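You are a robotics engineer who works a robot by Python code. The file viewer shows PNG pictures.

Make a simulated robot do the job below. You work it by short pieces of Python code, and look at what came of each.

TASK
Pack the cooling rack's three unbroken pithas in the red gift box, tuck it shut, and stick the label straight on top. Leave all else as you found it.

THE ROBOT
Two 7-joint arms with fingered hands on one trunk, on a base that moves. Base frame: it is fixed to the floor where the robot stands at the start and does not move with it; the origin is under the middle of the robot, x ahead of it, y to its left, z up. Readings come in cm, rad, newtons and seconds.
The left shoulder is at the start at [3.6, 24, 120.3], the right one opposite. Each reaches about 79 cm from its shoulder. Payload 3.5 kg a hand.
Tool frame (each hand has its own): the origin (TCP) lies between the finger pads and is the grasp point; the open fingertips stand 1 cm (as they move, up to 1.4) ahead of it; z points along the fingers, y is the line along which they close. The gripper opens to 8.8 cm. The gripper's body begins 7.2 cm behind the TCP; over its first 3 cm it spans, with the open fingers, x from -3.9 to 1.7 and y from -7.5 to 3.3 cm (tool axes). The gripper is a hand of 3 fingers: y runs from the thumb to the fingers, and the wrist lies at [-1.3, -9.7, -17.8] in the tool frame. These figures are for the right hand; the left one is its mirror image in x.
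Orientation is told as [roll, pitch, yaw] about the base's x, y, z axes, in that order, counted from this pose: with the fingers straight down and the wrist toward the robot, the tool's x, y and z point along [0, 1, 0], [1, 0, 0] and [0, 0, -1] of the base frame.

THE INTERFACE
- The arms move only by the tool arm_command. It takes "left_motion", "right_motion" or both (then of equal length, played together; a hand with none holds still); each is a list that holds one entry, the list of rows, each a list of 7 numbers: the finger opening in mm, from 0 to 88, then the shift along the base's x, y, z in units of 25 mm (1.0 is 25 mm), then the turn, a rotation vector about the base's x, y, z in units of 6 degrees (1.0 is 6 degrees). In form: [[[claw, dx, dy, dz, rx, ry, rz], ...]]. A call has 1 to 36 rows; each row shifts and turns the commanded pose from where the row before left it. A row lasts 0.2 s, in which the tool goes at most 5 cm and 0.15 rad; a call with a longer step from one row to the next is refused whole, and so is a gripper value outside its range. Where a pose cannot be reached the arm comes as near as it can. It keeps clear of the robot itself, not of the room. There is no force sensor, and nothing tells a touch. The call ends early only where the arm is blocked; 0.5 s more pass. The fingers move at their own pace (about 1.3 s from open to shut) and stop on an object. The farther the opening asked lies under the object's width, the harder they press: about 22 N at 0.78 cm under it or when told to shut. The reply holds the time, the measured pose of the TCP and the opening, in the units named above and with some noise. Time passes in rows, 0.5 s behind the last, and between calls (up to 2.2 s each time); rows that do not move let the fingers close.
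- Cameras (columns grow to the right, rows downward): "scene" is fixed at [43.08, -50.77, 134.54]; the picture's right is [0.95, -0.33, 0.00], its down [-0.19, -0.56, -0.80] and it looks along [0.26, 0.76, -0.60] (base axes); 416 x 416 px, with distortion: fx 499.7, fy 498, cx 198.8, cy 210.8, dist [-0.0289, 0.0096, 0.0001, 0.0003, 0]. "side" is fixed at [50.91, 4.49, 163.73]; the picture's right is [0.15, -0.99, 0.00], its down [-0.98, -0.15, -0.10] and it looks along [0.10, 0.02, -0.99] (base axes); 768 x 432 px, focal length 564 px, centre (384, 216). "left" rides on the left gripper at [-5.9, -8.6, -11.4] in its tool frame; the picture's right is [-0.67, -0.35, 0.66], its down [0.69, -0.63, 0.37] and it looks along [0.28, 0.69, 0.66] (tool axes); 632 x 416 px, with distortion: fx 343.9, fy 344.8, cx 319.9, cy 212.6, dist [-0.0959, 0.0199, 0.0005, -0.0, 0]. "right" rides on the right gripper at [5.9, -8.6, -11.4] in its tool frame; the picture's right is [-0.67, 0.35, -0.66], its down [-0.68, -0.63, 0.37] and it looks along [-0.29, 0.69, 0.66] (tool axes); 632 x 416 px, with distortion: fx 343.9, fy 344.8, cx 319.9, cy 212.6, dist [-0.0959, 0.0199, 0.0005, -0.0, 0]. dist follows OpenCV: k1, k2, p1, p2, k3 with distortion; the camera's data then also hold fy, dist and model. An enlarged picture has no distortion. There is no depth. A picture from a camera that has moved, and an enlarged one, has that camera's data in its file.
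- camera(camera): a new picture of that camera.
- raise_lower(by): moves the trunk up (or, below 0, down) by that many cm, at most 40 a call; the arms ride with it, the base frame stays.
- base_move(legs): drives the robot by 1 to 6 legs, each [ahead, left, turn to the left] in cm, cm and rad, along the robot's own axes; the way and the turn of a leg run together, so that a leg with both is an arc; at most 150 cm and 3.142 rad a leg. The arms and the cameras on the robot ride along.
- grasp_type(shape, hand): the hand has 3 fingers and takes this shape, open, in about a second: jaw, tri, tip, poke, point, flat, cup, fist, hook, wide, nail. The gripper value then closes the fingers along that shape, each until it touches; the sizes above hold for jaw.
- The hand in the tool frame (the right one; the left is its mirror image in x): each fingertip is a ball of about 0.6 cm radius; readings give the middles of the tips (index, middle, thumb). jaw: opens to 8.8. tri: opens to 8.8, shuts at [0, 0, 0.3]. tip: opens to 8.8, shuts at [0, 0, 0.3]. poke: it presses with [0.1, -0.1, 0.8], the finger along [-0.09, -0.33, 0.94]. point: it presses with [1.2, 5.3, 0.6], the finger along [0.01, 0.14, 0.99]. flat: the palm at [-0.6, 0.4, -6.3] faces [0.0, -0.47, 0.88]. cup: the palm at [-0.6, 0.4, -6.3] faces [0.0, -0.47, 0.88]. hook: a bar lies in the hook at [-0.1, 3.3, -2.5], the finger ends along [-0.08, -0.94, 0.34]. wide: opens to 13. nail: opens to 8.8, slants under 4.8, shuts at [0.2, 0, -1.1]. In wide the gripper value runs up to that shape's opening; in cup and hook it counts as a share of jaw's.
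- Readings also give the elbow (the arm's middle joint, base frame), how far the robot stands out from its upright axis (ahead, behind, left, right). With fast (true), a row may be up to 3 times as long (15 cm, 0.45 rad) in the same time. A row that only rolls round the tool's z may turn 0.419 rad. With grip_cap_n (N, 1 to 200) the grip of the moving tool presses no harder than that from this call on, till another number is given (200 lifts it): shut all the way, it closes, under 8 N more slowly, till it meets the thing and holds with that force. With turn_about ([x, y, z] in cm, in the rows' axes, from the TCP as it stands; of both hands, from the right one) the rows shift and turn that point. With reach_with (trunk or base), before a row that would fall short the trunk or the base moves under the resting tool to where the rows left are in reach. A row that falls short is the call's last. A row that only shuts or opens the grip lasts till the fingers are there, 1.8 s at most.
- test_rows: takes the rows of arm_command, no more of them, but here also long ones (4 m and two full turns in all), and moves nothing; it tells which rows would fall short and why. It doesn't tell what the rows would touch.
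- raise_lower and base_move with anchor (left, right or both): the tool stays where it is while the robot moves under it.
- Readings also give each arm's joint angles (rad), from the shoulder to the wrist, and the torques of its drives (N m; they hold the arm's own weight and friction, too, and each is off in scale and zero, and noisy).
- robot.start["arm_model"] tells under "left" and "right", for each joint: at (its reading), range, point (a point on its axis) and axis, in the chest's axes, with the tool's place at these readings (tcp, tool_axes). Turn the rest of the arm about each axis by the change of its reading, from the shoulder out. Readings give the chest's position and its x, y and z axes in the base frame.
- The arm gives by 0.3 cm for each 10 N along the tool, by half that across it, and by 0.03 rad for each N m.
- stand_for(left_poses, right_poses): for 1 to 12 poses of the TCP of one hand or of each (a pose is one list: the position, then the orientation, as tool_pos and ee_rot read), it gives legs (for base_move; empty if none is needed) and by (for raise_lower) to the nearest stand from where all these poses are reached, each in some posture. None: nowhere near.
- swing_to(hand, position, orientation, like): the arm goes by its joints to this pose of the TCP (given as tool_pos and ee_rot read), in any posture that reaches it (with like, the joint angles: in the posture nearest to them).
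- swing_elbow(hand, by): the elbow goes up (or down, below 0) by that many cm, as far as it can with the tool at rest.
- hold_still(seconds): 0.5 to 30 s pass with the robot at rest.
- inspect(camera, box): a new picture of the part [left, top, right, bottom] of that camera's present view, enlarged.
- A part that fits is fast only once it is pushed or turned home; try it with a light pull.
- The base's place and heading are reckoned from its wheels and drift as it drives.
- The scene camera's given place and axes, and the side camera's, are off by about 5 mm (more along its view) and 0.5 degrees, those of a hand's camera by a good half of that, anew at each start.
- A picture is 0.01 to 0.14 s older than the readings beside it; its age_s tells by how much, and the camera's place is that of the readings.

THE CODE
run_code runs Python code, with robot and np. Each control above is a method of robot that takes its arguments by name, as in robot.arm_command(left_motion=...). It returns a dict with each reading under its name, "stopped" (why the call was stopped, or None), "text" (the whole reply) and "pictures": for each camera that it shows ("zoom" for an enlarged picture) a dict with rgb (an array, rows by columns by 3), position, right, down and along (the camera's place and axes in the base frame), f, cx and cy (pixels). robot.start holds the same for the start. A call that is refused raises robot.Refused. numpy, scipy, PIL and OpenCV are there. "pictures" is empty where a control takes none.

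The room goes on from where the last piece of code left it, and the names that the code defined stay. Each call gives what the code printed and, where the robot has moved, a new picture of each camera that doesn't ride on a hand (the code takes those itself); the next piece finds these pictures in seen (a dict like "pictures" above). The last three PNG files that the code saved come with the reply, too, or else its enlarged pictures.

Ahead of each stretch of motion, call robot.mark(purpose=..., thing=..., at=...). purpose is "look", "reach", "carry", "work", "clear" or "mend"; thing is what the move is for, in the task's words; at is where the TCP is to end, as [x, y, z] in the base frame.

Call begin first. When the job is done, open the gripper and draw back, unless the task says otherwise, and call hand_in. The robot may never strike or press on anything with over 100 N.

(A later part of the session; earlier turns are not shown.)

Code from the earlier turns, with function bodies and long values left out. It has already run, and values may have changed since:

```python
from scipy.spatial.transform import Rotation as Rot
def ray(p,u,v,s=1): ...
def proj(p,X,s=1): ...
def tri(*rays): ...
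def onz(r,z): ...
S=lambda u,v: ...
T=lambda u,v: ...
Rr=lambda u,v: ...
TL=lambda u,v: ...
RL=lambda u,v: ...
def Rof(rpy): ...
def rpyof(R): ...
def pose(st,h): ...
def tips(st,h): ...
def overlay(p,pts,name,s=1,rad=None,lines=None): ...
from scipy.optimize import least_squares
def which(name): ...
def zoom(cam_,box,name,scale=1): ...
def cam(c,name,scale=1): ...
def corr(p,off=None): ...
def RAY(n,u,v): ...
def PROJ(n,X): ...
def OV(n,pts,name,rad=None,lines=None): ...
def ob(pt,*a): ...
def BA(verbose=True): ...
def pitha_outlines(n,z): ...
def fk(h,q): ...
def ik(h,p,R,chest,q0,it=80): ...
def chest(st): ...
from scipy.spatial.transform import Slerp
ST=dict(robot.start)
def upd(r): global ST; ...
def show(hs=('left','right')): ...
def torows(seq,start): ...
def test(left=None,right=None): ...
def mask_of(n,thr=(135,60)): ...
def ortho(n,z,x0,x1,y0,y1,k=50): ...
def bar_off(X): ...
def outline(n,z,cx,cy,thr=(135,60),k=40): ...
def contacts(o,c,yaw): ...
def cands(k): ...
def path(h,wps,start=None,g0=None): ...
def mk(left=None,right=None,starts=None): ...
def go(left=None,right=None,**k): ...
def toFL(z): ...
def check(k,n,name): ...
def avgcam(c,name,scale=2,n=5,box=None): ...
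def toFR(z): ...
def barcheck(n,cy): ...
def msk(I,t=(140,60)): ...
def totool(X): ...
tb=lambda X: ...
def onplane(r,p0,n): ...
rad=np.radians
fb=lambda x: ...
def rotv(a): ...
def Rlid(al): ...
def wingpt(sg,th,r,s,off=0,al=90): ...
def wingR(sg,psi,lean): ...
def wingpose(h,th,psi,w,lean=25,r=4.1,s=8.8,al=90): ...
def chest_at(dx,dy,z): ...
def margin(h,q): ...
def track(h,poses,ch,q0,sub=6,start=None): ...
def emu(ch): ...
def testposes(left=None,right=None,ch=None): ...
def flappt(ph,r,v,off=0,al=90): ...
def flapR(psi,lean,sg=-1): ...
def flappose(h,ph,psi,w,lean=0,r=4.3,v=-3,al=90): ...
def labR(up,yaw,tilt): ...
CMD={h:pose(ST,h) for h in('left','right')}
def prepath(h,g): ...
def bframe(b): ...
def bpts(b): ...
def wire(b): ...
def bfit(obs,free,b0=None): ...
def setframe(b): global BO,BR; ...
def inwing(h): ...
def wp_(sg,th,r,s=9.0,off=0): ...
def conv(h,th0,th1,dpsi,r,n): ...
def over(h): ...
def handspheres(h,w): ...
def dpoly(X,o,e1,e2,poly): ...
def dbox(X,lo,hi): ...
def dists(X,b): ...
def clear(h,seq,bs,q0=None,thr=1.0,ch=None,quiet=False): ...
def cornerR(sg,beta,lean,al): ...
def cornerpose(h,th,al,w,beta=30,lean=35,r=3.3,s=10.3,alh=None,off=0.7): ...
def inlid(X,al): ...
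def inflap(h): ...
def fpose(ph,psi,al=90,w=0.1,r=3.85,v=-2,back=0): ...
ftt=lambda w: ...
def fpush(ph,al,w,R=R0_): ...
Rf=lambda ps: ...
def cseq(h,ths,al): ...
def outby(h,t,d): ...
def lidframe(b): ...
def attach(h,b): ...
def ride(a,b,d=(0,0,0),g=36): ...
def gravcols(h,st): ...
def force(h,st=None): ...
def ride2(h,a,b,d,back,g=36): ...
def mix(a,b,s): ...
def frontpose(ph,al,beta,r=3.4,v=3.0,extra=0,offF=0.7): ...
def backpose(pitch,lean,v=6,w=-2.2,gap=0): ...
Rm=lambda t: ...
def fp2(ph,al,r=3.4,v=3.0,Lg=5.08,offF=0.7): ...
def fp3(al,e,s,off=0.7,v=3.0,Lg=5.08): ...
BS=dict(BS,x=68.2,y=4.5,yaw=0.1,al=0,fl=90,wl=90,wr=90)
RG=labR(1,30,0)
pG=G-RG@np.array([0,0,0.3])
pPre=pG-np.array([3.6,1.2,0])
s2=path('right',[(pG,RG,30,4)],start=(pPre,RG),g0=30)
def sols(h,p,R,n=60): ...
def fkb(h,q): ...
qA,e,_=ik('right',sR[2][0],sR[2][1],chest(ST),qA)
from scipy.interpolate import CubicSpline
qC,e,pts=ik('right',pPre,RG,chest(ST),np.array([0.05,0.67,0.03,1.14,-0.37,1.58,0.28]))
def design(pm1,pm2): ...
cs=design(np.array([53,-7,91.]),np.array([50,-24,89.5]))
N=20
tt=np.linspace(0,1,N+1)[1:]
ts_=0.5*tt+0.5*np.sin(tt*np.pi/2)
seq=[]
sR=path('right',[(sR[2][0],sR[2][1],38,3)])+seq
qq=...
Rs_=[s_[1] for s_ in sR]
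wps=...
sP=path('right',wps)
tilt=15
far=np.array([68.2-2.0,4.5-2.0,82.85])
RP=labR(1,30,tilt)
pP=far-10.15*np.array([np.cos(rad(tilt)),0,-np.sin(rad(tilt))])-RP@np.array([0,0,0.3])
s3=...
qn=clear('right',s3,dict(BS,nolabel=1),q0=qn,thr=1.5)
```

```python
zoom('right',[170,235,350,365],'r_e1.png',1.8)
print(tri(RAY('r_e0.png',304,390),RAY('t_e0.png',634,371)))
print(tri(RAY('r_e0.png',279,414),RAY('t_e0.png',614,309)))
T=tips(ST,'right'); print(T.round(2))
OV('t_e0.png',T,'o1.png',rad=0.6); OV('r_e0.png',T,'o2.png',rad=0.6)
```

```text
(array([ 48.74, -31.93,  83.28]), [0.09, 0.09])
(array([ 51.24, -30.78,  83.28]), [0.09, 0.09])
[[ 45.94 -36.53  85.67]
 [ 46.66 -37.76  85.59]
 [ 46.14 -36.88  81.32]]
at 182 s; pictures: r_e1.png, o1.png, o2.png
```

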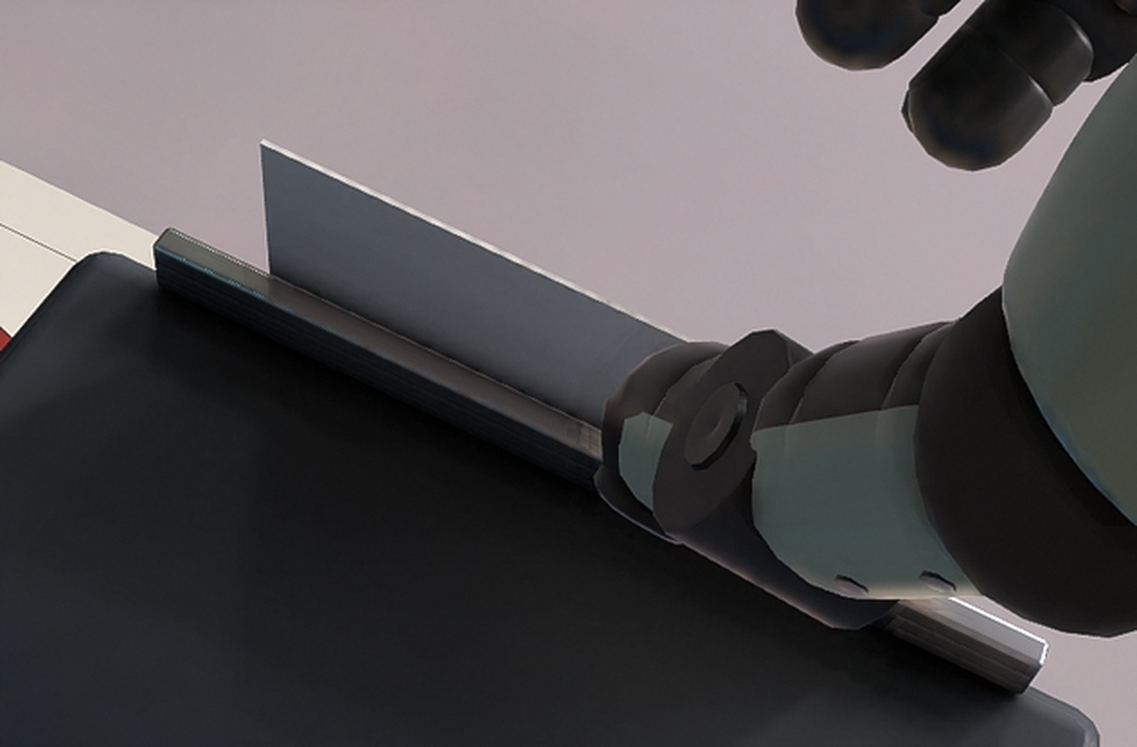

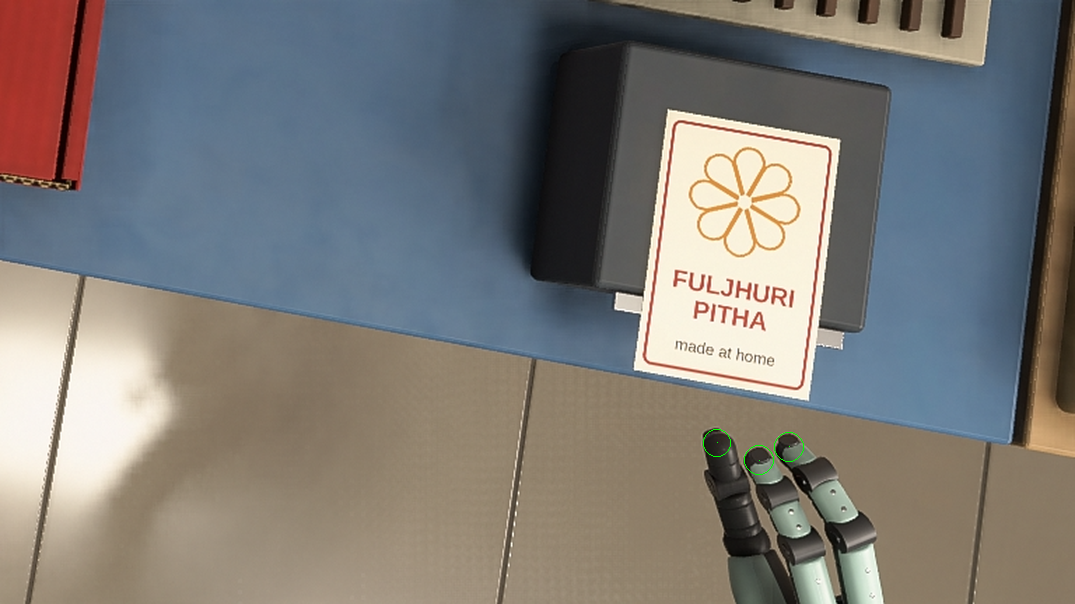

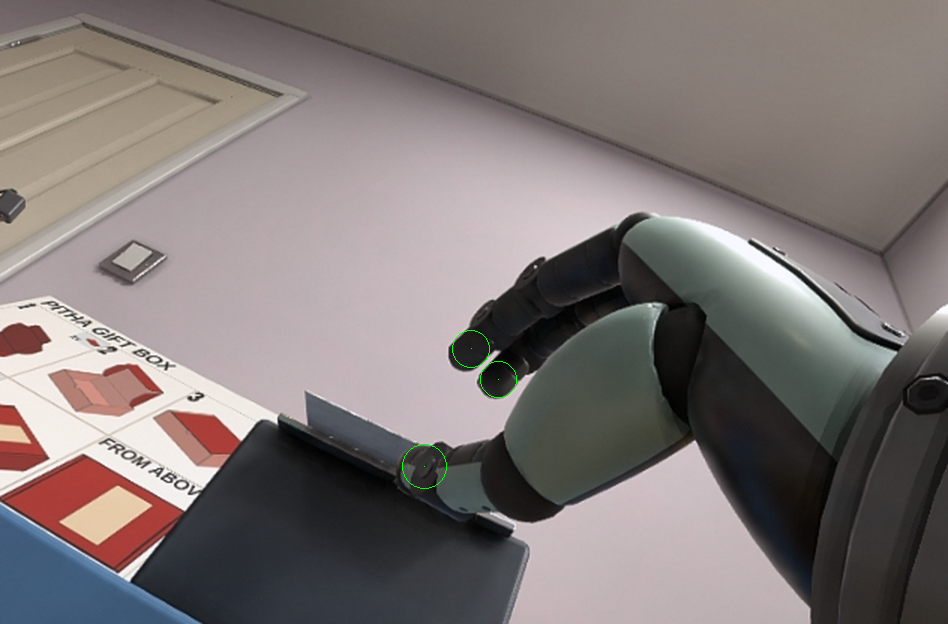

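```python
G=np.array([50.05,-35.78,83.35]); pG=G-RG@np.array([0,0,0.3])
s2=path('right',[(pG,RG,18,5)])+[(pG,RG,0)]
r=go(right=s2,grip_cap_n=10)
print(tips(ST,'right').round(2))
zoom('side',[590,225,740,375],'t_e1.png',1.4); zoom('right',[150,170,420,365],'r_e2.png',1.6)
```

```text
right err [-0.21  0.16  0.2 ] [ 0.16  0.   -0.03]
right [49.58, -35.77, 83.55] [2.065, -1.568, -1.542] w 0.03 q [ 0.07  0.49  0.31  1.17 -0.69  1.58  0.47] elb [11.56, -33.29, 85.42] tips [[0.48, 0.28, 0.37], [-0.95, 0.49, 0.38], [0.06, -0.54, 0.21]]
t 187.0 stopped None chest [7.35, 5.95, 112.19] [0.9848, 0.0, -0.1736] base [4.7, 6.11, 0.001]
[[ 49.66 -35.17  83.83]
 [ 50.38 -36.4   84.04]
 [ 49.73 -35.61  83.01]]
at 188 s; pictures: scene, side, t_e1.png, r_e2.png
```

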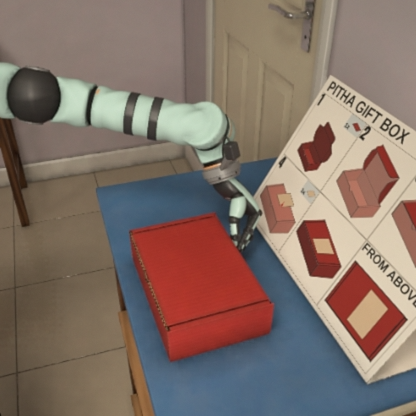

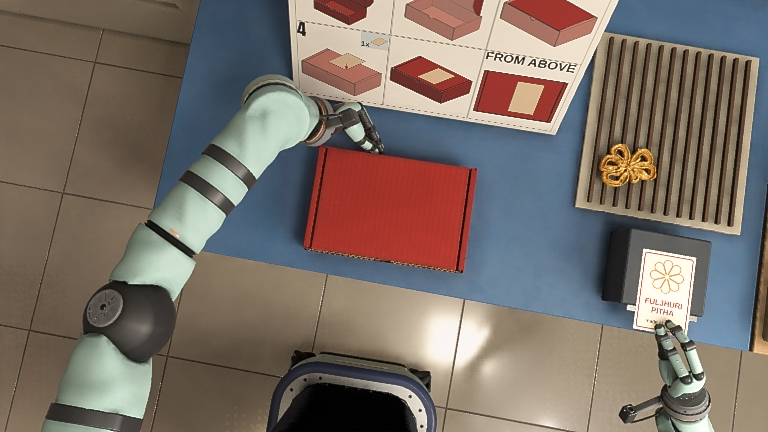

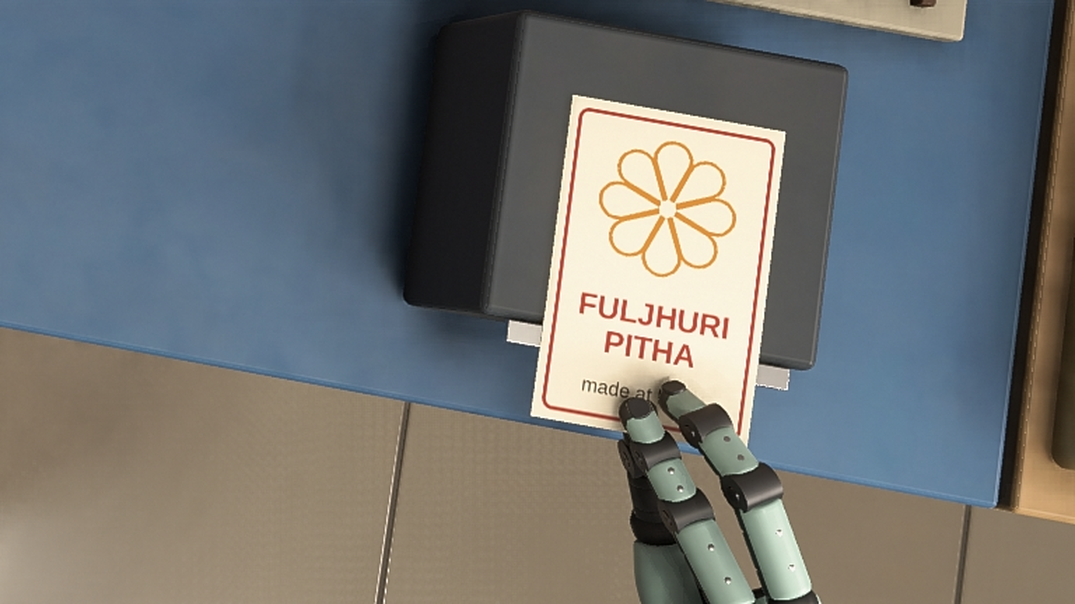

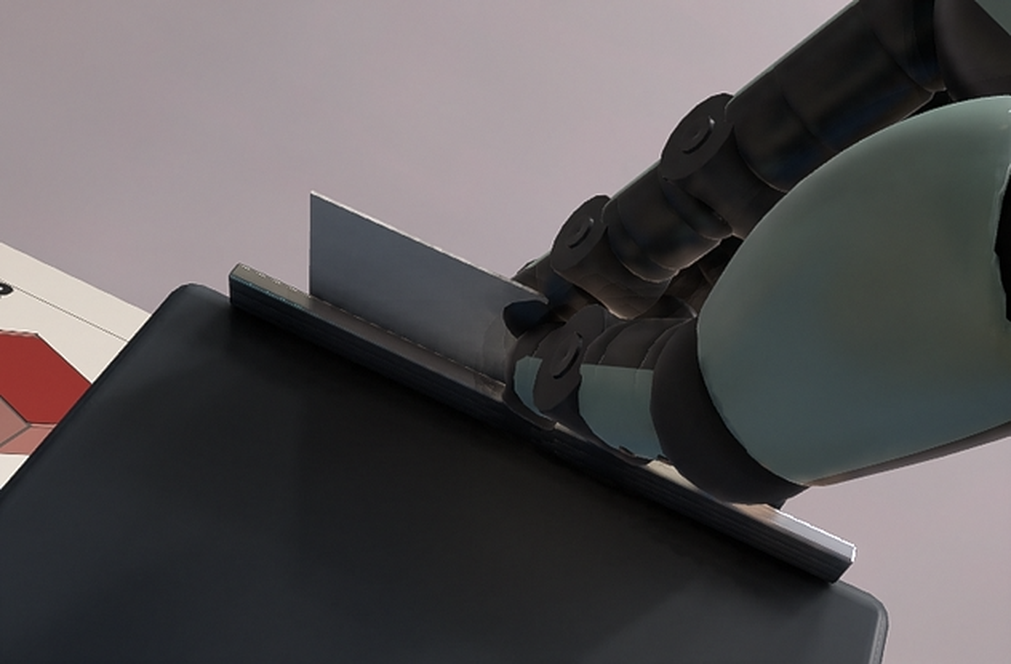

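```python
robot.mark(purpose='carry',thing='label',at=[round(float(x),1) for x in pP])
s3=path('right',[(pG+np.array([-0.8,0,4.0]),RG,0,7)])
r=go(right=s3)
print(tips(ST,'right').round(2))
zoom('side',[590,215,750,375],'t_e2.png',1.4); cam('right','r_e3.png',1.5)
```

```text
right err [ 0.01  0.13 -0.01] [ 0.08 -0.14 -0.09]
right [49.0, -35.8, 87.34] [3.117, -1.568, -2.595] w 0.03 q [ 0.01  0.48  0.36  1.36 -0.66  1.44  0.61] elb [9.29, -32.92, 85.51] tips [[0.57, 0.21, 0.32], [-0.81, 0.56, 0.19], [0.06, -0.54, 0.21]]
t 190.3 stopped None chest [7.48, 5.93, 112.24] [0.9849, 0.0001, -0.1731] base [4.71, 6.11, 0.001]
[[ 48.99 -35.15  87.55]
 [ 49.57 -36.41  87.9 ]
 [ 49.15 -35.64  86.8 ]]
at 191 s; pictures: scene, side, t_e2.png, r_e3.png
```

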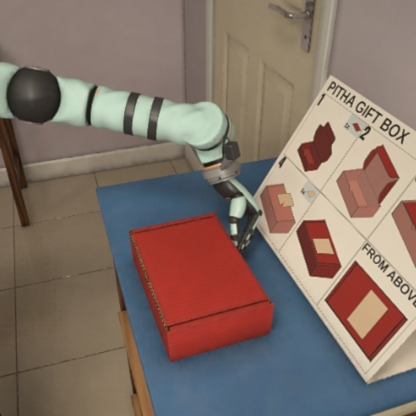

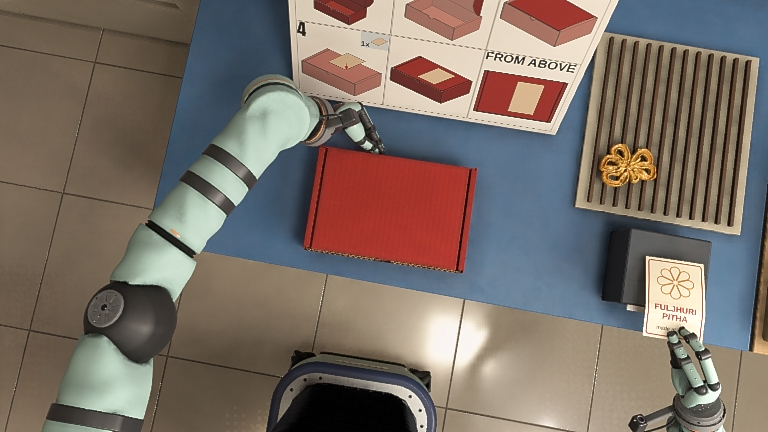

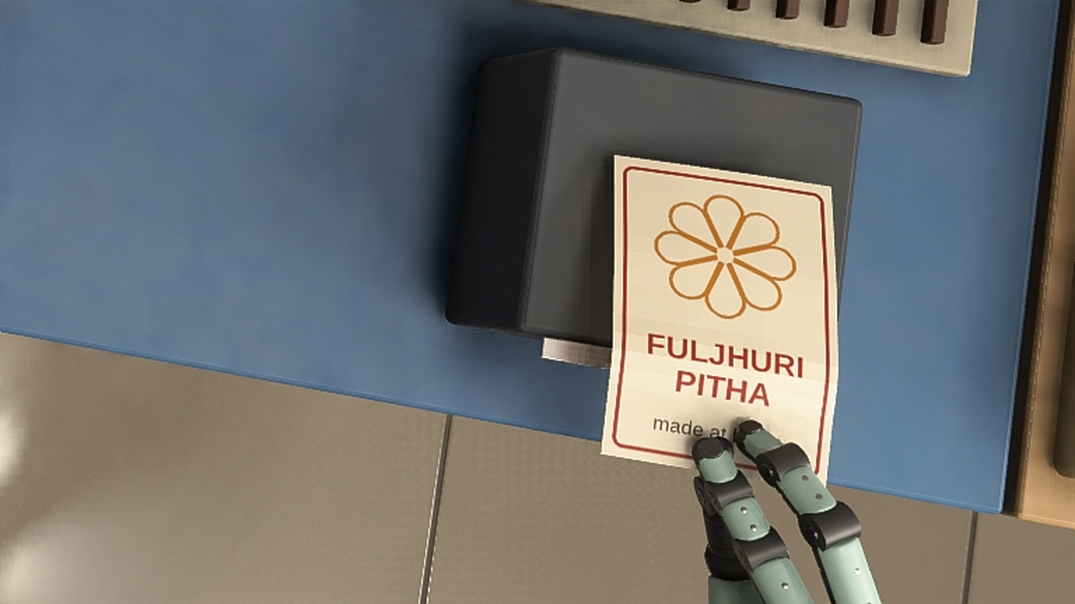

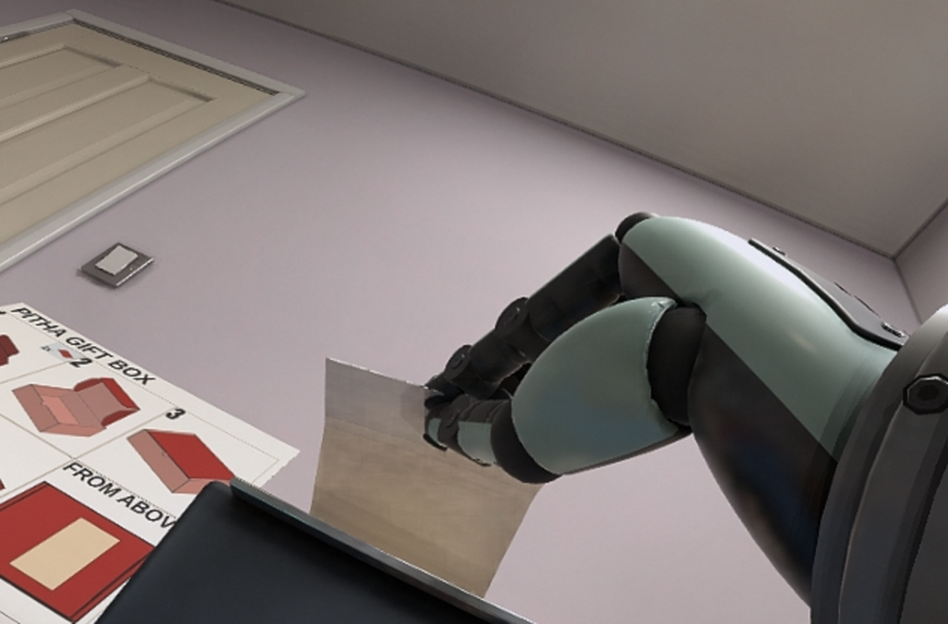

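```python
NL,e=tri(RAY('r_e3.png',326,357),RAY('t_e2.png',601,455)); print(NL,e)
def ondist(ray,P,d):
    o,dr=ray; b_=dr@(o-P); c=(o-P)@(o-P)-d*d; D=b_*b_-c
    return [ (o+dr*(-b_+s*np.sqrt(max(D,0)))).round(2) for s in(-1,1)]
print('NR',ondist(RAY('t_e2.png',826,488),NL,7.62))
FL=onz(RAY('t_e2.png',614,155),83.35); print('FL',FL,np.linalg.norm(FL-NL)); print('FR',ondist(RAY('t_e2.png',831,186),FL,7.62))
```

```text
[ 48.11 -31.89  86.56] [0.02, 0.02]
NR [array([ 48.37, -36.6 ,  92.55]), array([ 48.21, -39.43,  87.63])]
FL [ 59.23 -32.75  83.35] 11.603954310769973
FR [array([ 58.72, -37.85,  88.99]), array([ 59.16, -40.23,  84.77])]
at 191 s; pictures: none, as the robot has not moved
```

```python
RL=Rof([0,0,-np.pi/2]); print(RL.round(2))
pl,Rl=CMD['left']; slL=Slerp([0,1],Rot.from_matrix([Rl,RL])); print(np.degrees(Rot.from_matrix(RL@Rl.T).magnitude()))
pW=np.array([65.5,12.0,87.5])
sL=path('left',[(pl+np.array([0.8,0.8,3.5]),slL([0.08]).as_matrix()[0],0,4),((68,11.5,88),slL([0.5]).as_matrix()[0],20,7),(pW,RL,38,9)])
qq=np.array(ST['left_joint angles'])
sL2=path('left',[((65,2.5,86),RL,38,4),((65,2.5,83.7),RL,38,2),((55.8,2.5,83.7),RL,38,4)],start=(pW,RL),g0=38)
for p_,R_,g_ in sL+sL2:
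    qq,e,pts=ik('left',p_,R_,chest(ST),qq,it=40); print(p_.round(1),qq.round(2),round(e,2),pts[3].round(1))
clear('left',sL,BS,thr=1.5)
RC=rotv([0,0,rad(1.5)])@rotv([rad(8.5),0,0])@labR(1,30,4)
pC=np.array([55.7,2.4,89.0])
sR=path('right',[((49.3,-30,90.5),Slerp([0,1],Rot.from_matrix([RG,RC]))([0.2]).as_matrix()[0],0,5),((53,-10,91),RC,0,8),(pC,RC,0,7)])
print(clear('right',sR,dict(BS,nolabel=1),thr=1.5))
test(left=sL+sL2,right=sR)
```

```text
[[ 1.  0.  0.]
 [ 0. -1.  0.]
 [ 0.  0. -1.]]
111.33689232156902
[69.5  8.2 81.4] [ 1.37  0.35 -0.98  0.55  2.   -1.24  0.98] 0.01 [ 42.1  29.8 103.3]
[69.8  8.4 82.4] [ 1.39  0.35 -0.97  0.54  2.01 -1.26  0.95] 0.01 [ 42.3  29.7 103.8]
[70.1  8.7 83.5] [ 1.4   0.36 -0.96  0.53  2.02 -1.29  0.92] 0.0 [ 42.5  29.7 104.4]
[70.2  8.9 84.4] [ 1.41  0.37 -0.95  0.54  2.03 -1.31  0.89] 0.01 [ 42.6  30.  104.9]
[70.1  9.2 85.1] [ 1.42  0.37 -0.93  0.54  2.04 -1.33  0.78] 0.01 [ 42.7  30.1 105.2]
[69.9  9.7 85.8] [ 1.42  0.39 -0.91  0.57  2.05 -1.35  0.68] 0.0 [ 42.7  30.7 105.3]
[69.5 10.1 86.5] [ 1.41  0.42 -0.9   0.62  2.05 -1.37  0.59] 0.0 [ 42.7  31.4 105.4]
[69.1 10.6 87.1] [ 1.41  0.44 -0.88  0.66  2.06 -1.39  0.5 ] 0.0 [ 42.6  32.2 105.4]
[68.7 11.  87.6] [ 1.4   0.46 -0.87  0.71  2.06 -1.41  0.42] 0.0 [ 42.5  32.9 105.4]
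[68.3 11.3 87.9] [ 1.39  0.48 -0.85  0.75  2.07 -1.43  0.33] 0.0 [ 42.4  33.5 105.3]
[68.  11.5 88. ] [ 1.38  0.48 -0.84  0.77  2.07 -1.45  0.23] 0.0 [ 42.4  33.7 105.2]
[67.7 11.6 88. ] [ 1.37  0.49 -0.83  0.79  2.07 -1.46  0.14] 0.0 [ 42.3  33.9 105. ]
[67.3 11.7 87.9] [ 1.36  0.49 -0.82  0.82  2.07 -1.48  0.05] 0.0 [ 42.2  34.2 104.8]
[67.  11.8 87.9] [ 1.35  0.5  -0.81  0.85  2.07 -1.49 -0.04] 0.0 [ 42.1  34.4 104.6]
[66.6 11.8 87.8] [ 1.34  0.5  -0.8   0.88  2.07 -1.5  -0.12] 0.0 [ 41.9  34.7 104.3]
[66.3 11.9 87.7] [ 1.33  0.5  -0.79  0.91  2.07 -1.52 -0.2 ] 0.0 [ 41.8  34.9 104.1]
[66.  11.9 87.6] [ 1.32  0.51 -0.78  0.93  2.06 -1.54 -0.29] 0.0 [ 41.7  35.1 103.8]
[65.7 12.  87.6] [ 1.31  0.51 -0.77  0.96  2.06 -1.55 -0.37] 0.0 [ 41.6  35.2 103.6]
[65.6 12.  87.5] [ 1.3   0.51 -0.76  0.97  2.06 -1.57 -0.46] 0.0 [ 41.5  35.3 103.5]
[65.5 12.  87.5] [ 1.3   0.51 -0.75  0.98  2.06 -1.59 -0.55] 0.02 [ 41.5  35.3 103.3]
[65.4 10.5 87.4] [ 1.31  0.48 -0.76  0.97  2.04 -1.58 -0.54] 0.0 [ 41.7  34.3 103.4]
[65.2  7.2 87. ] [ 1.34  0.4  -0.78  0.92  2.01 -1.54 -0.53] 0.0 [ 42.   31.9 103.5]
[65.1  4.  86.6] [ 1.37  0.32 -0.8   0.85  1.97 -1.5  -0.54] 0.01 [ 42.2  29.3 103.7]
[65.   2.5 86. ] [ 1.39  0.28 -0.8   0.8   1.95 -1.47 -0.56] 0.0 [ 42.2  27.9 103.7]
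[65.   2.5 84.7] [ 1.37  0.26 -0.8   0.77  1.94 -1.45 -0.59] 0.0 [ 42.   27.6 103.2]
[65.   2.5 83.7] [ 1.36  0.25 -0.8   0.75  1.93 -1.44 -0.62] 0.0 [ 41.9  27.3 102.8]
[63.6  2.5 83.7] [ 1.32  0.3  -0.82  0.89  1.91 -1.43 -0.54] 0.0 [ 41.6  29.1 101.8]
[60.4  2.5 83.7] [ 1.25  0.38 -0.86  1.14  1.86 -1.4  -0.39] 0.01 [ 40.9  32.  100.4]
[57.2  2.5 83.7] [ 1.2   0.44 -0.89  1.33  1.82 -1.38 -0.27] 0.0 [40.1 34.2 99.5]
[55.8  2.5 83.7] [ 1.18  0.46 -0.9   1.41  1.79 -1.37 -0.22] 0.0 [39.8 35.  99.1]
left ikerr 0.02 margin 0.50 elbow [ 41.52  35.26 103.35] {'idx_tip/back': (1.29, 0), 'mid_tip/back': (0.84, 0), 'mid/back': (1.35, 0), 'th_tip/back': (0.08, 0), 'th/back': (0.09, 0), 'th_tip/lid': (0.32, 1), 'th/lid': (0.07, 0), 'mid_tip/lid': (1.44, 2)}
right ikerr 0.01 margin 0.19 elbow [ 12.37 -11.47  82.14] {}
[ 0.12 -0.21 -0.12  1.59 -0.78  0.83  0.43]
left_motion 30 max step 3.3 max turn 0.117
right_motion 30 max step 2.91 max turn 0.017
every row is in reach
left fingertips at the last pose, as now bent (base frame): [[55.2, 2.5, 83.3], [56.7, 2.1, 83.1], [55.9, 2.5, 83.4]]
right fingertips at the last pose, as now bent (base frame): [[55.6, 3.1, 89.3], [56.3, 1.7, 89.3], [55.8, 2.6, 88.5]]
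at 193 s; pictures: scene, side
```

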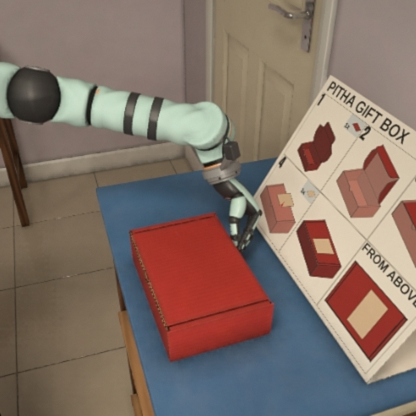

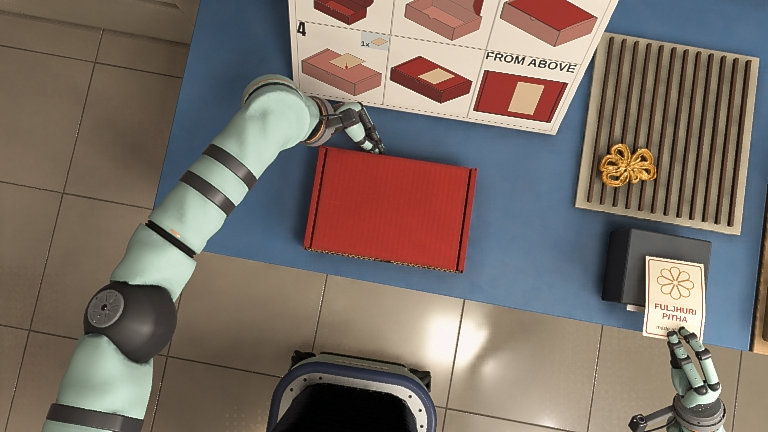

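```python
robot.mark(purpose='carry',thing='label (to the top of the red gift box)',at=[round(float(x),1) for x in pC])
r=go(left=sL,right=sR)
print(tips(ST,'right').round(2),tips(ST,'left').round(2))
zoom('scene',[110,170,300,360],'s_e1.png',2); zoom('side',[290,130,490,290],'t_e3.png',1.6); cam('left','l_e1.png',1.5)
```

```text
left err [-0.21 -0.02 -0.1 ] [ 0.11 -0.11  0.1 ]
right err [-0.04 -0.09 -0.04] [-0.3  -0.3  -0.18]
left [65.29, 11.98, 87.4] [0.002, 0.002, -1.569] w 3.65 q [ 1.3   0.52 -0.76  1.02  2.06 -1.58 -0.53] elb [41.42, 35.53, 103.4] tips [[-0.5, 2.47, 0.37], [0.92, 2.49, 0.27], [0.08, -2.58, 0.15]]
right [55.66, 2.31, 88.96] [1.673, -1.414, -1.121] w 0.03 q [ 0.15 -0.03 -0.29  1.6  -0.37  0.75  0.17] elb [13.0, -15.7, 81.75] tips [[0.57, 0.21, 0.32], [-0.81, 0.56, 0.19], [0.06, -0.54, 0.21]]
t 198.3 stopped None chest [7.48, 6.06, 112.19] [0.9848, -0.0002, -0.1735] base [4.71, 6.11, 0.001]
[[55.65  2.93 89.26]
 [56.28  1.65 89.39]
 [55.77  2.55 88.44]] [[64.8   9.51 87.02]
 [66.22  9.49 87.13]
 [65.37 14.56 87.26]]
at 198 s; pictures: scene, side, s_e1.png, t_e3.png, l_e1.png
```

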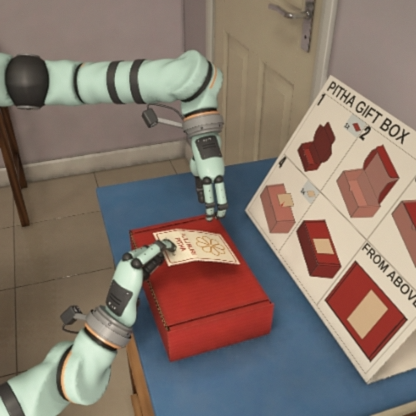

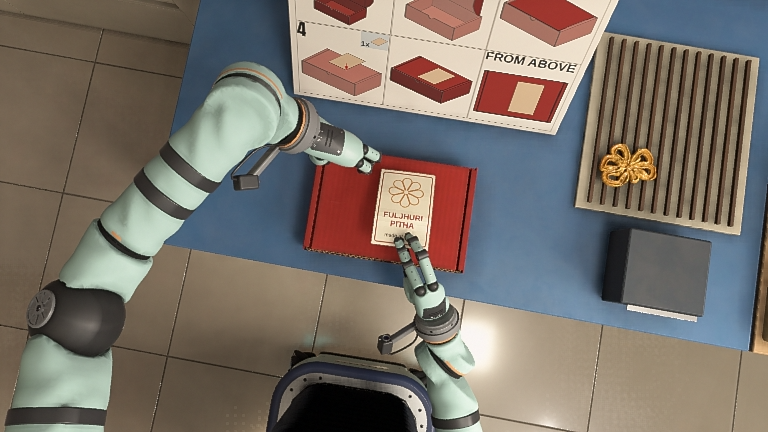

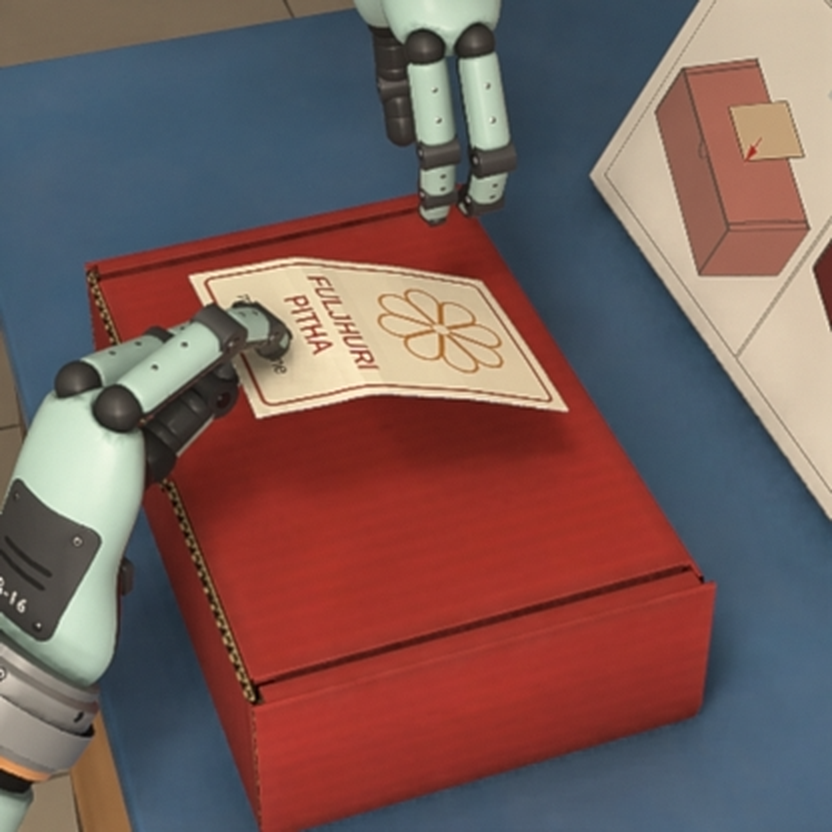

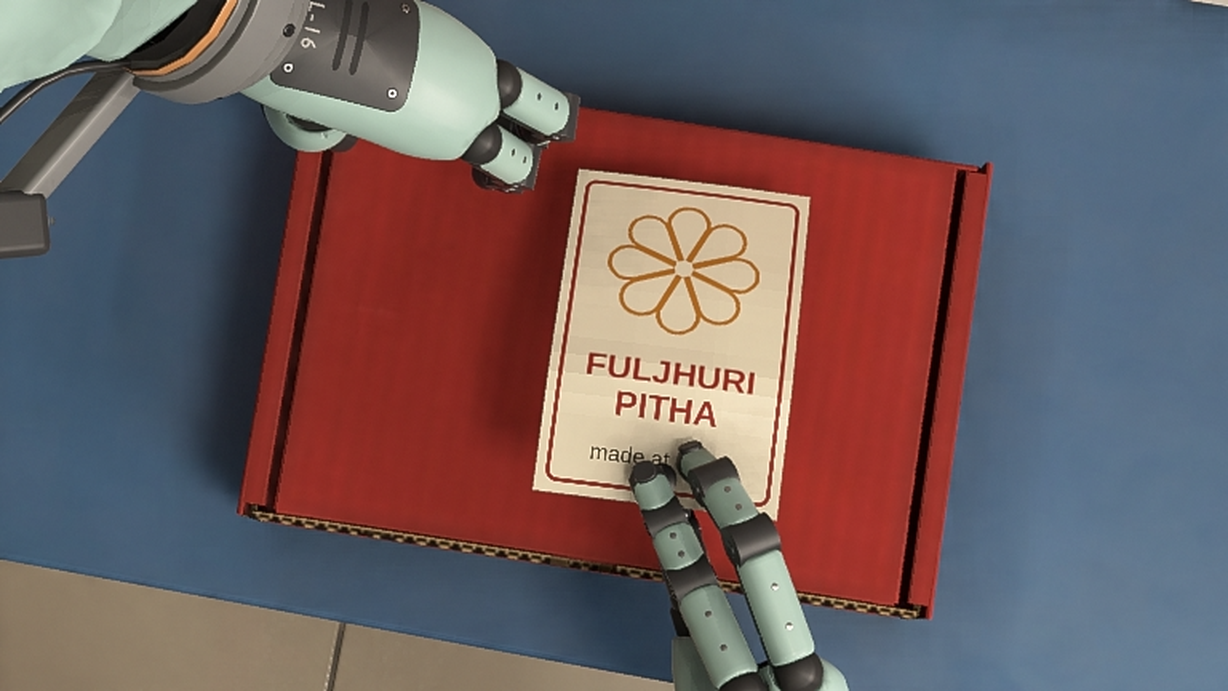

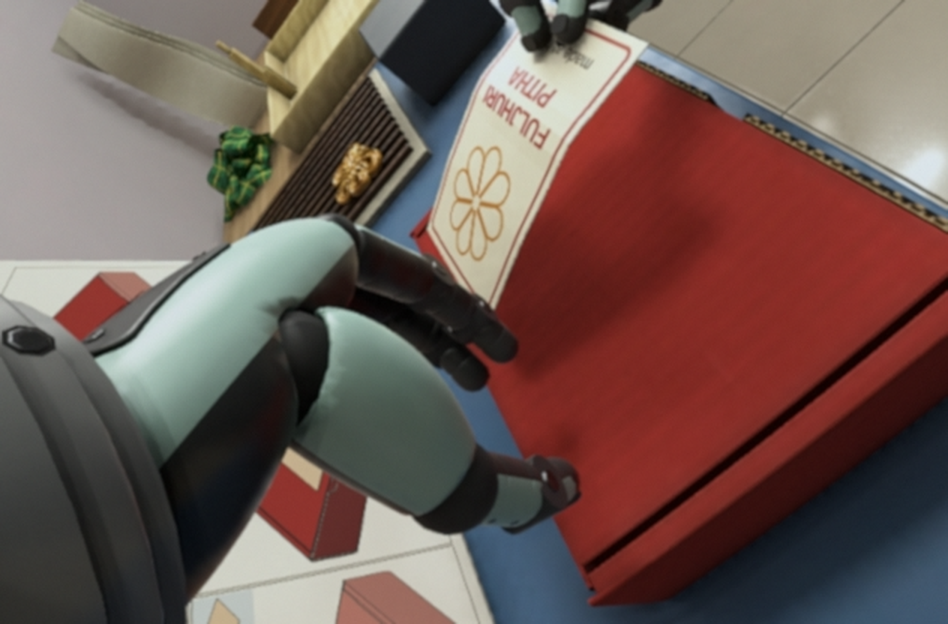

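```python
obs=[('FLT','t_e3.png',237,514),('FRT','t_e3.png',930,619),('BRT','t_e3.png',993,164),('FLT','s_e1.png',85,264),('FRT','s_e1.png',255,706),('BRT','s_e1.png',716,585),('BRB','s_e1.png',701,714),('BLT','l_e1.png',592,606),('BRT','l_e1.png',410,235),
('BLT','t_d7.png',324,88),('FLT','t_d7.png',262,464),('FRT','t_d7.png',841,551),('BRT','t_d7.png',891,172),('BLT','s_e0.png',462,97),('FRB','s_e0.png',264,751)]
BS=bfit(obs,['x','y','yaw','z']); setframe(BS)
P={'FL':[('t_e3.png',579,168),('s_e1.png',481,280),('l_e1.png',494,309)],'FR':[('t_e3.png',810,197),('s_e1.png',569,411),('l_e1.png',427,230)],'NL':[('t_e3.png',532,490),('s_e1.png',189,276),('l_e1.png',648,44)],'NR':[('t_e3.png',778,521),('s_e1.png',256,418)]}
LP={}
for k,v in P.items():
    X,e=tri(*[RAY(*o) for o in v]); X2,e2=tri(*[RAY(*o) for o in v[:2]]); LP[k]=X2; print(k,X.round(2),e,'box',tb(X).round(2),'| 2cam',tb(X2).round(2),e2)
for k,v in {'FLT':[('t_e3.png',237,514),('s_e1.png',85,264)],'FRT':[('t_e3.png',930,619),('s_e1.png',255,706)],'BRT':[('t_e3.png',993,164),('s_e1.png',716,585)],'BLT':[('t_d7.png',324,88),('s_e0.png',462,97)]}.items(): print(k,tb(tri(*[RAY(*o) for o in v])[0]).round(2))
for n,(u,v) in (('kL',(303,257)),('kR',(386,395))):
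    o,d=RAY('s_e1.png',u,v); yv=LP['NL'][1] if n=='kL' else LP['NR'][1]; print(n,tb(o+d*(yv-o[1])/d[1]).round(2))
```

```text
{'x': 68.24, 'y': 4.5, 'z': 82.61, 'yaw': 0.28, 'pit': 0.0, 'rol': 0.0, 'al': 0.0, 'wl': 90.0, 'wr': 90.0, 'fl': 90.0}
[('FLT', 't_e3.png', 0.19), ('FRT', 't_e3.png', 0.19), ('BRT', 't_e3.png', 0.18), ('FLT', 's_e1.png', 0.15), ('FRT', 's_e1.png', 0.1), ('BRT', 's_e1.png', 0.2), ('BRB', 's_e1.png', 0.19), ('BLT', 'l_e1.png', 0.4), ('BRT', 'l_e1.png', 0.19), ('BLT', 't_d7.png', 0.18), ('FLT', 't_d7.png', 0.17), ('FRT', 't_d7.png', 0.19), ('BRT', 't_d7.png', 0.18), ('BLT', 's_e0.png', 0.18), ('FRB', 's_e0.png', 0.12)]
FL [65.26  6.51 85.61] [0.29, 0.2, 0.48] box [-2.96  2.02  3.01] | 2cam [-2.7   2.1   2.99] [0.03, 0.03]
FR [65.75 -0.98 85.56] [0.04, 0.04, 0.04] box [-2.51 -5.47  2.95] | 2cam [-2.52 -5.51  3.04] [0.01, 0.01]
NL [54.75  6.42 88.71] [0.01, 0.01, 0.02] box [-13.48   1.98   6.11] | 2cam [-13.47   1.97   6.12] [0.0, 0.0]
NR [54.93 -1.25 88.75] [0.02, 0.02] box [-13.33  -5.69   6.15] | 2cam [-13.33  -5.69   6.15] [0.02, 0.02]
FLT [-15.4   11.75  -0.05]
FRT [-15.43 -11.64   0.06]
BRT [  0.12 -11.74  -0.03]
BLT [ 0.18 11.69 -0.  ]
kL [-9.43  1.95  5.9 ]
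kR [-9.06 -5.71  5.85]
at 198 s; pictures: none, as the robot has not moved
```

```python
Pp=fb(np.array([-12.30,-1.84,6.07])); Fc=(LP['FL']+LP['FR'])/2
ref=(CMD['right'][0].copy(),CMD['right'][1].copy())
def labpose(u,v,w,dt,dyaw=-1.2):
    Q=rotv([0,0,rad(dyaw)])@rotv([0,rad(dt),0]); T=fb(np.array([u,v,w]))
    return T+Q@(ref[0]-Pp),Q@ref[1],tb(T+Q@(Fc-Pp))
for a in[(-11.4,-1.92,4.7,4),(-11.42,-1.92,3.85,4),(-11.7,-1.92,3.0,7),(-11.9,-1.92,2.3,10)]:
    p_,R_,f_=labpose(*a); print(a,p_.round(2),f_.round(2)); clear('right',[(p_,R_,0)]*2,dict(BS,nolabel=1),thr=1.2)
p_,R_,f_=labpose(-11.42,-1.92,4.7,4)
sR=path('right',[(p_,R_,0,5)])
r=go(right=sR)
zoom('scene',[150,200,280,330],'s_e2.png',2); zoom('side',[330,150,490,280],'t_e4.png',1.6); cam('left','l_e2.png',1.5)
```

```text
(-11.4, -1.92, 4.7, 4) [56.62  2.33 87.65] [-1.95 -1.98  0.98]
right ikerr 0.00 margin 0.35 elbow [ 13.48 -15.43  81.53] {}
(-11.42, -1.92, 3.85, 4) [56.6   2.33 86.8 ] [-1.97 -1.98  0.13]
right ikerr 0.00 margin 0.35 elbow [ 13.55 -15.4   81.53] {'th/front': (1.19, 0)}
(-11.7, -1.92, 3.0, 7) [56.34  2.33 85.96] [-2.46 -1.98 -1.21]
right ikerr 0.00 margin 0.34 elbow [ 12.83 -15.38  81.5 ] {'th/front': (0.79, 0), 'th/lid': (0.73, 1), 'th/flap': (0.73, 1)}
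(-11.9, -1.92, 2.3, 10) [56.16  2.33 85.27] [-2.89 -1.97 -2.39]
right ikerr 0.00 margin 0.34 elbow [ 12.22 -15.36  81.48] {'th/front': (0.34, 1), 'th/lid': (0.39, 0), 'th/flap': (0.39, 0)}
right err [-0.03 -0.05 -0.08] [ 0.15 -0.35 -0.15]
right [56.57, 2.28, 87.57] [1.378, -1.368, -0.851] w 0.03 q [ 0.16 -0.03 -0.3   1.58 -0.27  0.69  0.12] elb [13.37, -16.01, 81.55] tips [[0.57, 0.21, 0.32], [-0.86, 0.51, 0.26], [0.06, -0.54, 0.21]]
t 199.7 stopped None chest [7.49, 6.06, 112.19] [0.9848, -0.0002, -0.1734] base [4.71, 6.11, 0.001]
at 200 s; pictures: scene, side, s_e2.png, t_e4.png, l_e2.png
```

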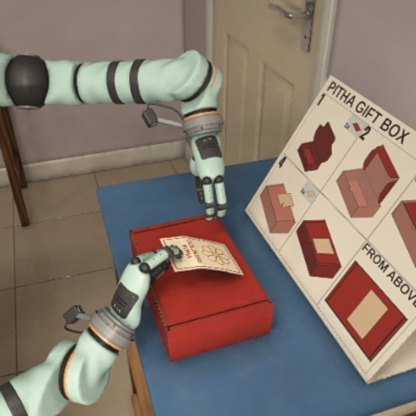

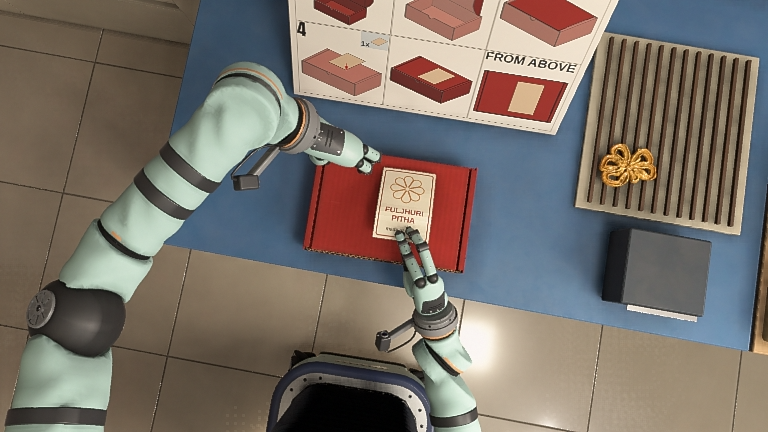

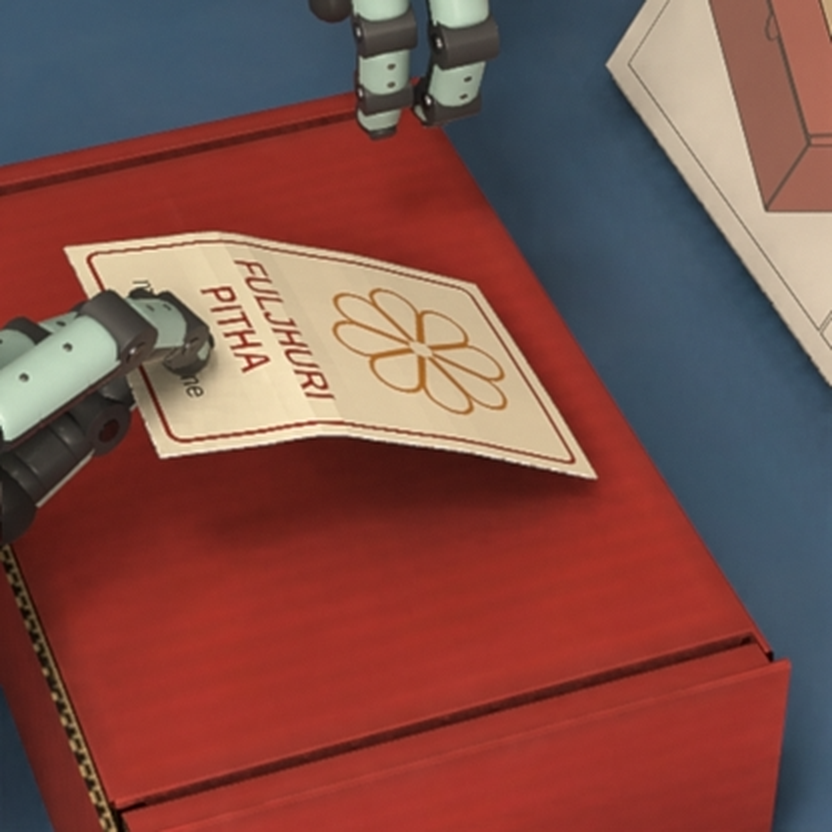

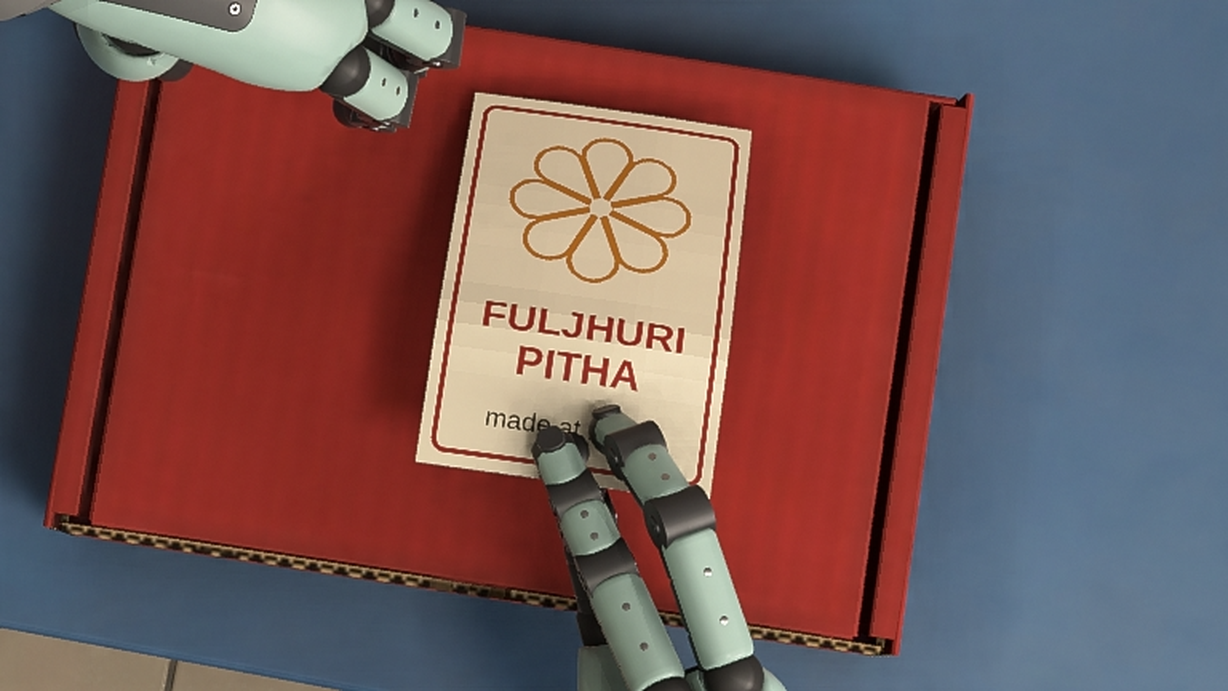

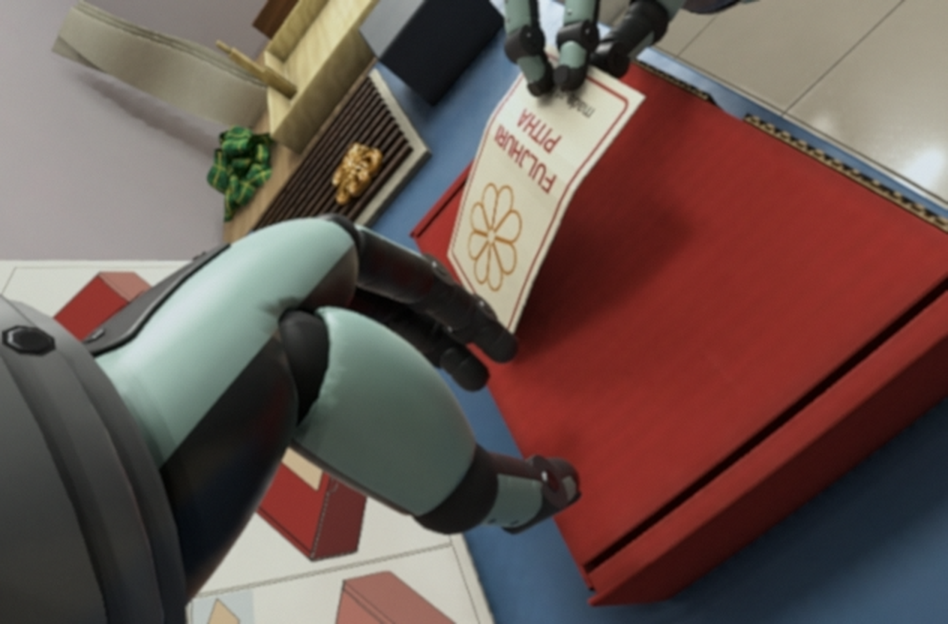

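```python
P={'FL':[('t_e4.png',476,93),('s_e2.png',476,284)],'FR':[('t_e4.png',752,130),('s_e2.png',598,479)],'NL':[('t_e4.png',415,461),('s_e2.png',63,247)],'NR':[('t_e4.png',709,499),('s_e2.png',161,459)]}
L2={}
for k,v in P.items():
    X,e=tri(*[RAY(*o) for o in v]); L2[k]=tb(X); print(k,L2[k].round(2),e)
print('yaw far',np.degrees(np.arctan2(L2['FR'][0]-L2['FL'][0],L2['FL'][1]-L2['FR'][1])),'left',np.degrees(np.arctan2(L2['FL'][1]-L2['NL'][1],L2['FL'][0]-L2['NL'][0])),'right',np.degrees(np.arctan2(L2['FR'][1]-L2['NR'][1],L2['FR'][0]-L2['NR'][0])))
for k,(u,v) in {'FLT':(43,526),'FRT':(899,656),'BRT':(973,94),'lidFL':(93,523),'lidFR':(857,636),'lidBR':(930,101),'backmid':(470,26)}.items(): print(k,tb(onz(RAY('t_e4.png',u,v),82.65)).round(2))
```

```text
FL [-2.02  1.86  0.86] [0.01, 0.01]
FR [-1.95 -5.73  0.88] [0.02, 0.02]
NL [-12.49   1.93   4.85] [0.02, 0.02]
NR [-12.38  -5.66   4.69] [0.06, 0.06]
yaw far 0.5322473415535076 left -0.38050582514942477 right -0.3597065473395715
FLT [-15.39  11.75   0.04]
FRT [-15.47 -11.71   0.04]
BRT [  0.13 -11.69   0.04]
lidFL [-15.12  10.42   0.04]
lidFR [-15.1  -10.51   0.04]
lidBR [ -0.24 -10.55   0.04]
backmid [-0.04  2.32  0.04]
at 200 s; pictures: none, as the robot has not moved
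```

```python
wps=[labpose(-11.40,-1.94,3.9,4)[:2]+(0,3),labpose(-11.68,-1.94,3.05,7)[:2]+(0,3),labpose(-11.88,-1.94,2.4,10)[:2]+(0,3)]
sR=path('right',wps)
RL2=rotv([rad(-1.8),0,0])@RL; print((np.array([[-0.5,2.47,0.37],[0.92,2.49,0.27],[0.08,-2.58,0.15]])@RL2.T).round(2))
pH=fb(np.array([-3.75,-1.95,3.0]))
sL=path('left',[(pH+np.array([0.2,3.0,1.8]),RL2,38,5),(pH,RL2,38,4)])
r=go(left=sL,right=sR)
print(tb(tips(ST,'right')).round(2),tb(tips(ST,'left')).round(2))
zoom('scene',[150,200,280,330],'s_e3.png',2); zoom('side',[330,150,490,280],'t_e5.png',1.6); cam('left','l_e3.png',1.5)
```

```text
[[-0.5  -2.48 -0.29]
 [ 0.92 -2.5  -0.19]
 [ 0.08  2.57 -0.23]]
left err [-0.06 -0.1  -0.17] [ 0.08 -0.06 -0.18]
right err [ 0.02  0.04 -0.14] [-0.03 -0.19 -0.31]
left [64.43, 2.44, 85.44] [0.001, -0.03, -1.574] w 3.68 q [ 1.36  0.31 -0.82  0.87  1.97 -1.43 -0.55] elb [41.73, 29.26, 103.15] tips [[-0.5, 2.47, 0.37], [0.92, 2.49, 0.27], [0.08, -2.58, 0.15]]
right [56.2, 2.35, 85.23] [1.085, -1.286, -0.569] w 0.03 q [ 0.12 -0.03 -0.31  1.6  -0.23  0.59  0.17] elb [12.13, -15.96, 81.3] tips [[0.57, 0.21, 0.32], [-0.86, 0.51, 0.26], [0.06, -0.54, 0.21]]
t 202.6 stopped None chest [7.47, 6.03, 112.2] [0.9849, -0.0001, -0.1733] base [4.71, 6.11, 0.001]
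[[-11.98  -1.48   2.93]
 [-11.31  -2.78   2.87]
 [-12.02  -1.86   2.09]] [[-4.33 -4.52  2.54]
 [-2.92 -4.55  2.64]
 [-3.71  0.53  2.61]]
at 203 s; pictures: scene, side, s_e3.png, t_e5.png, l_e3.png
```

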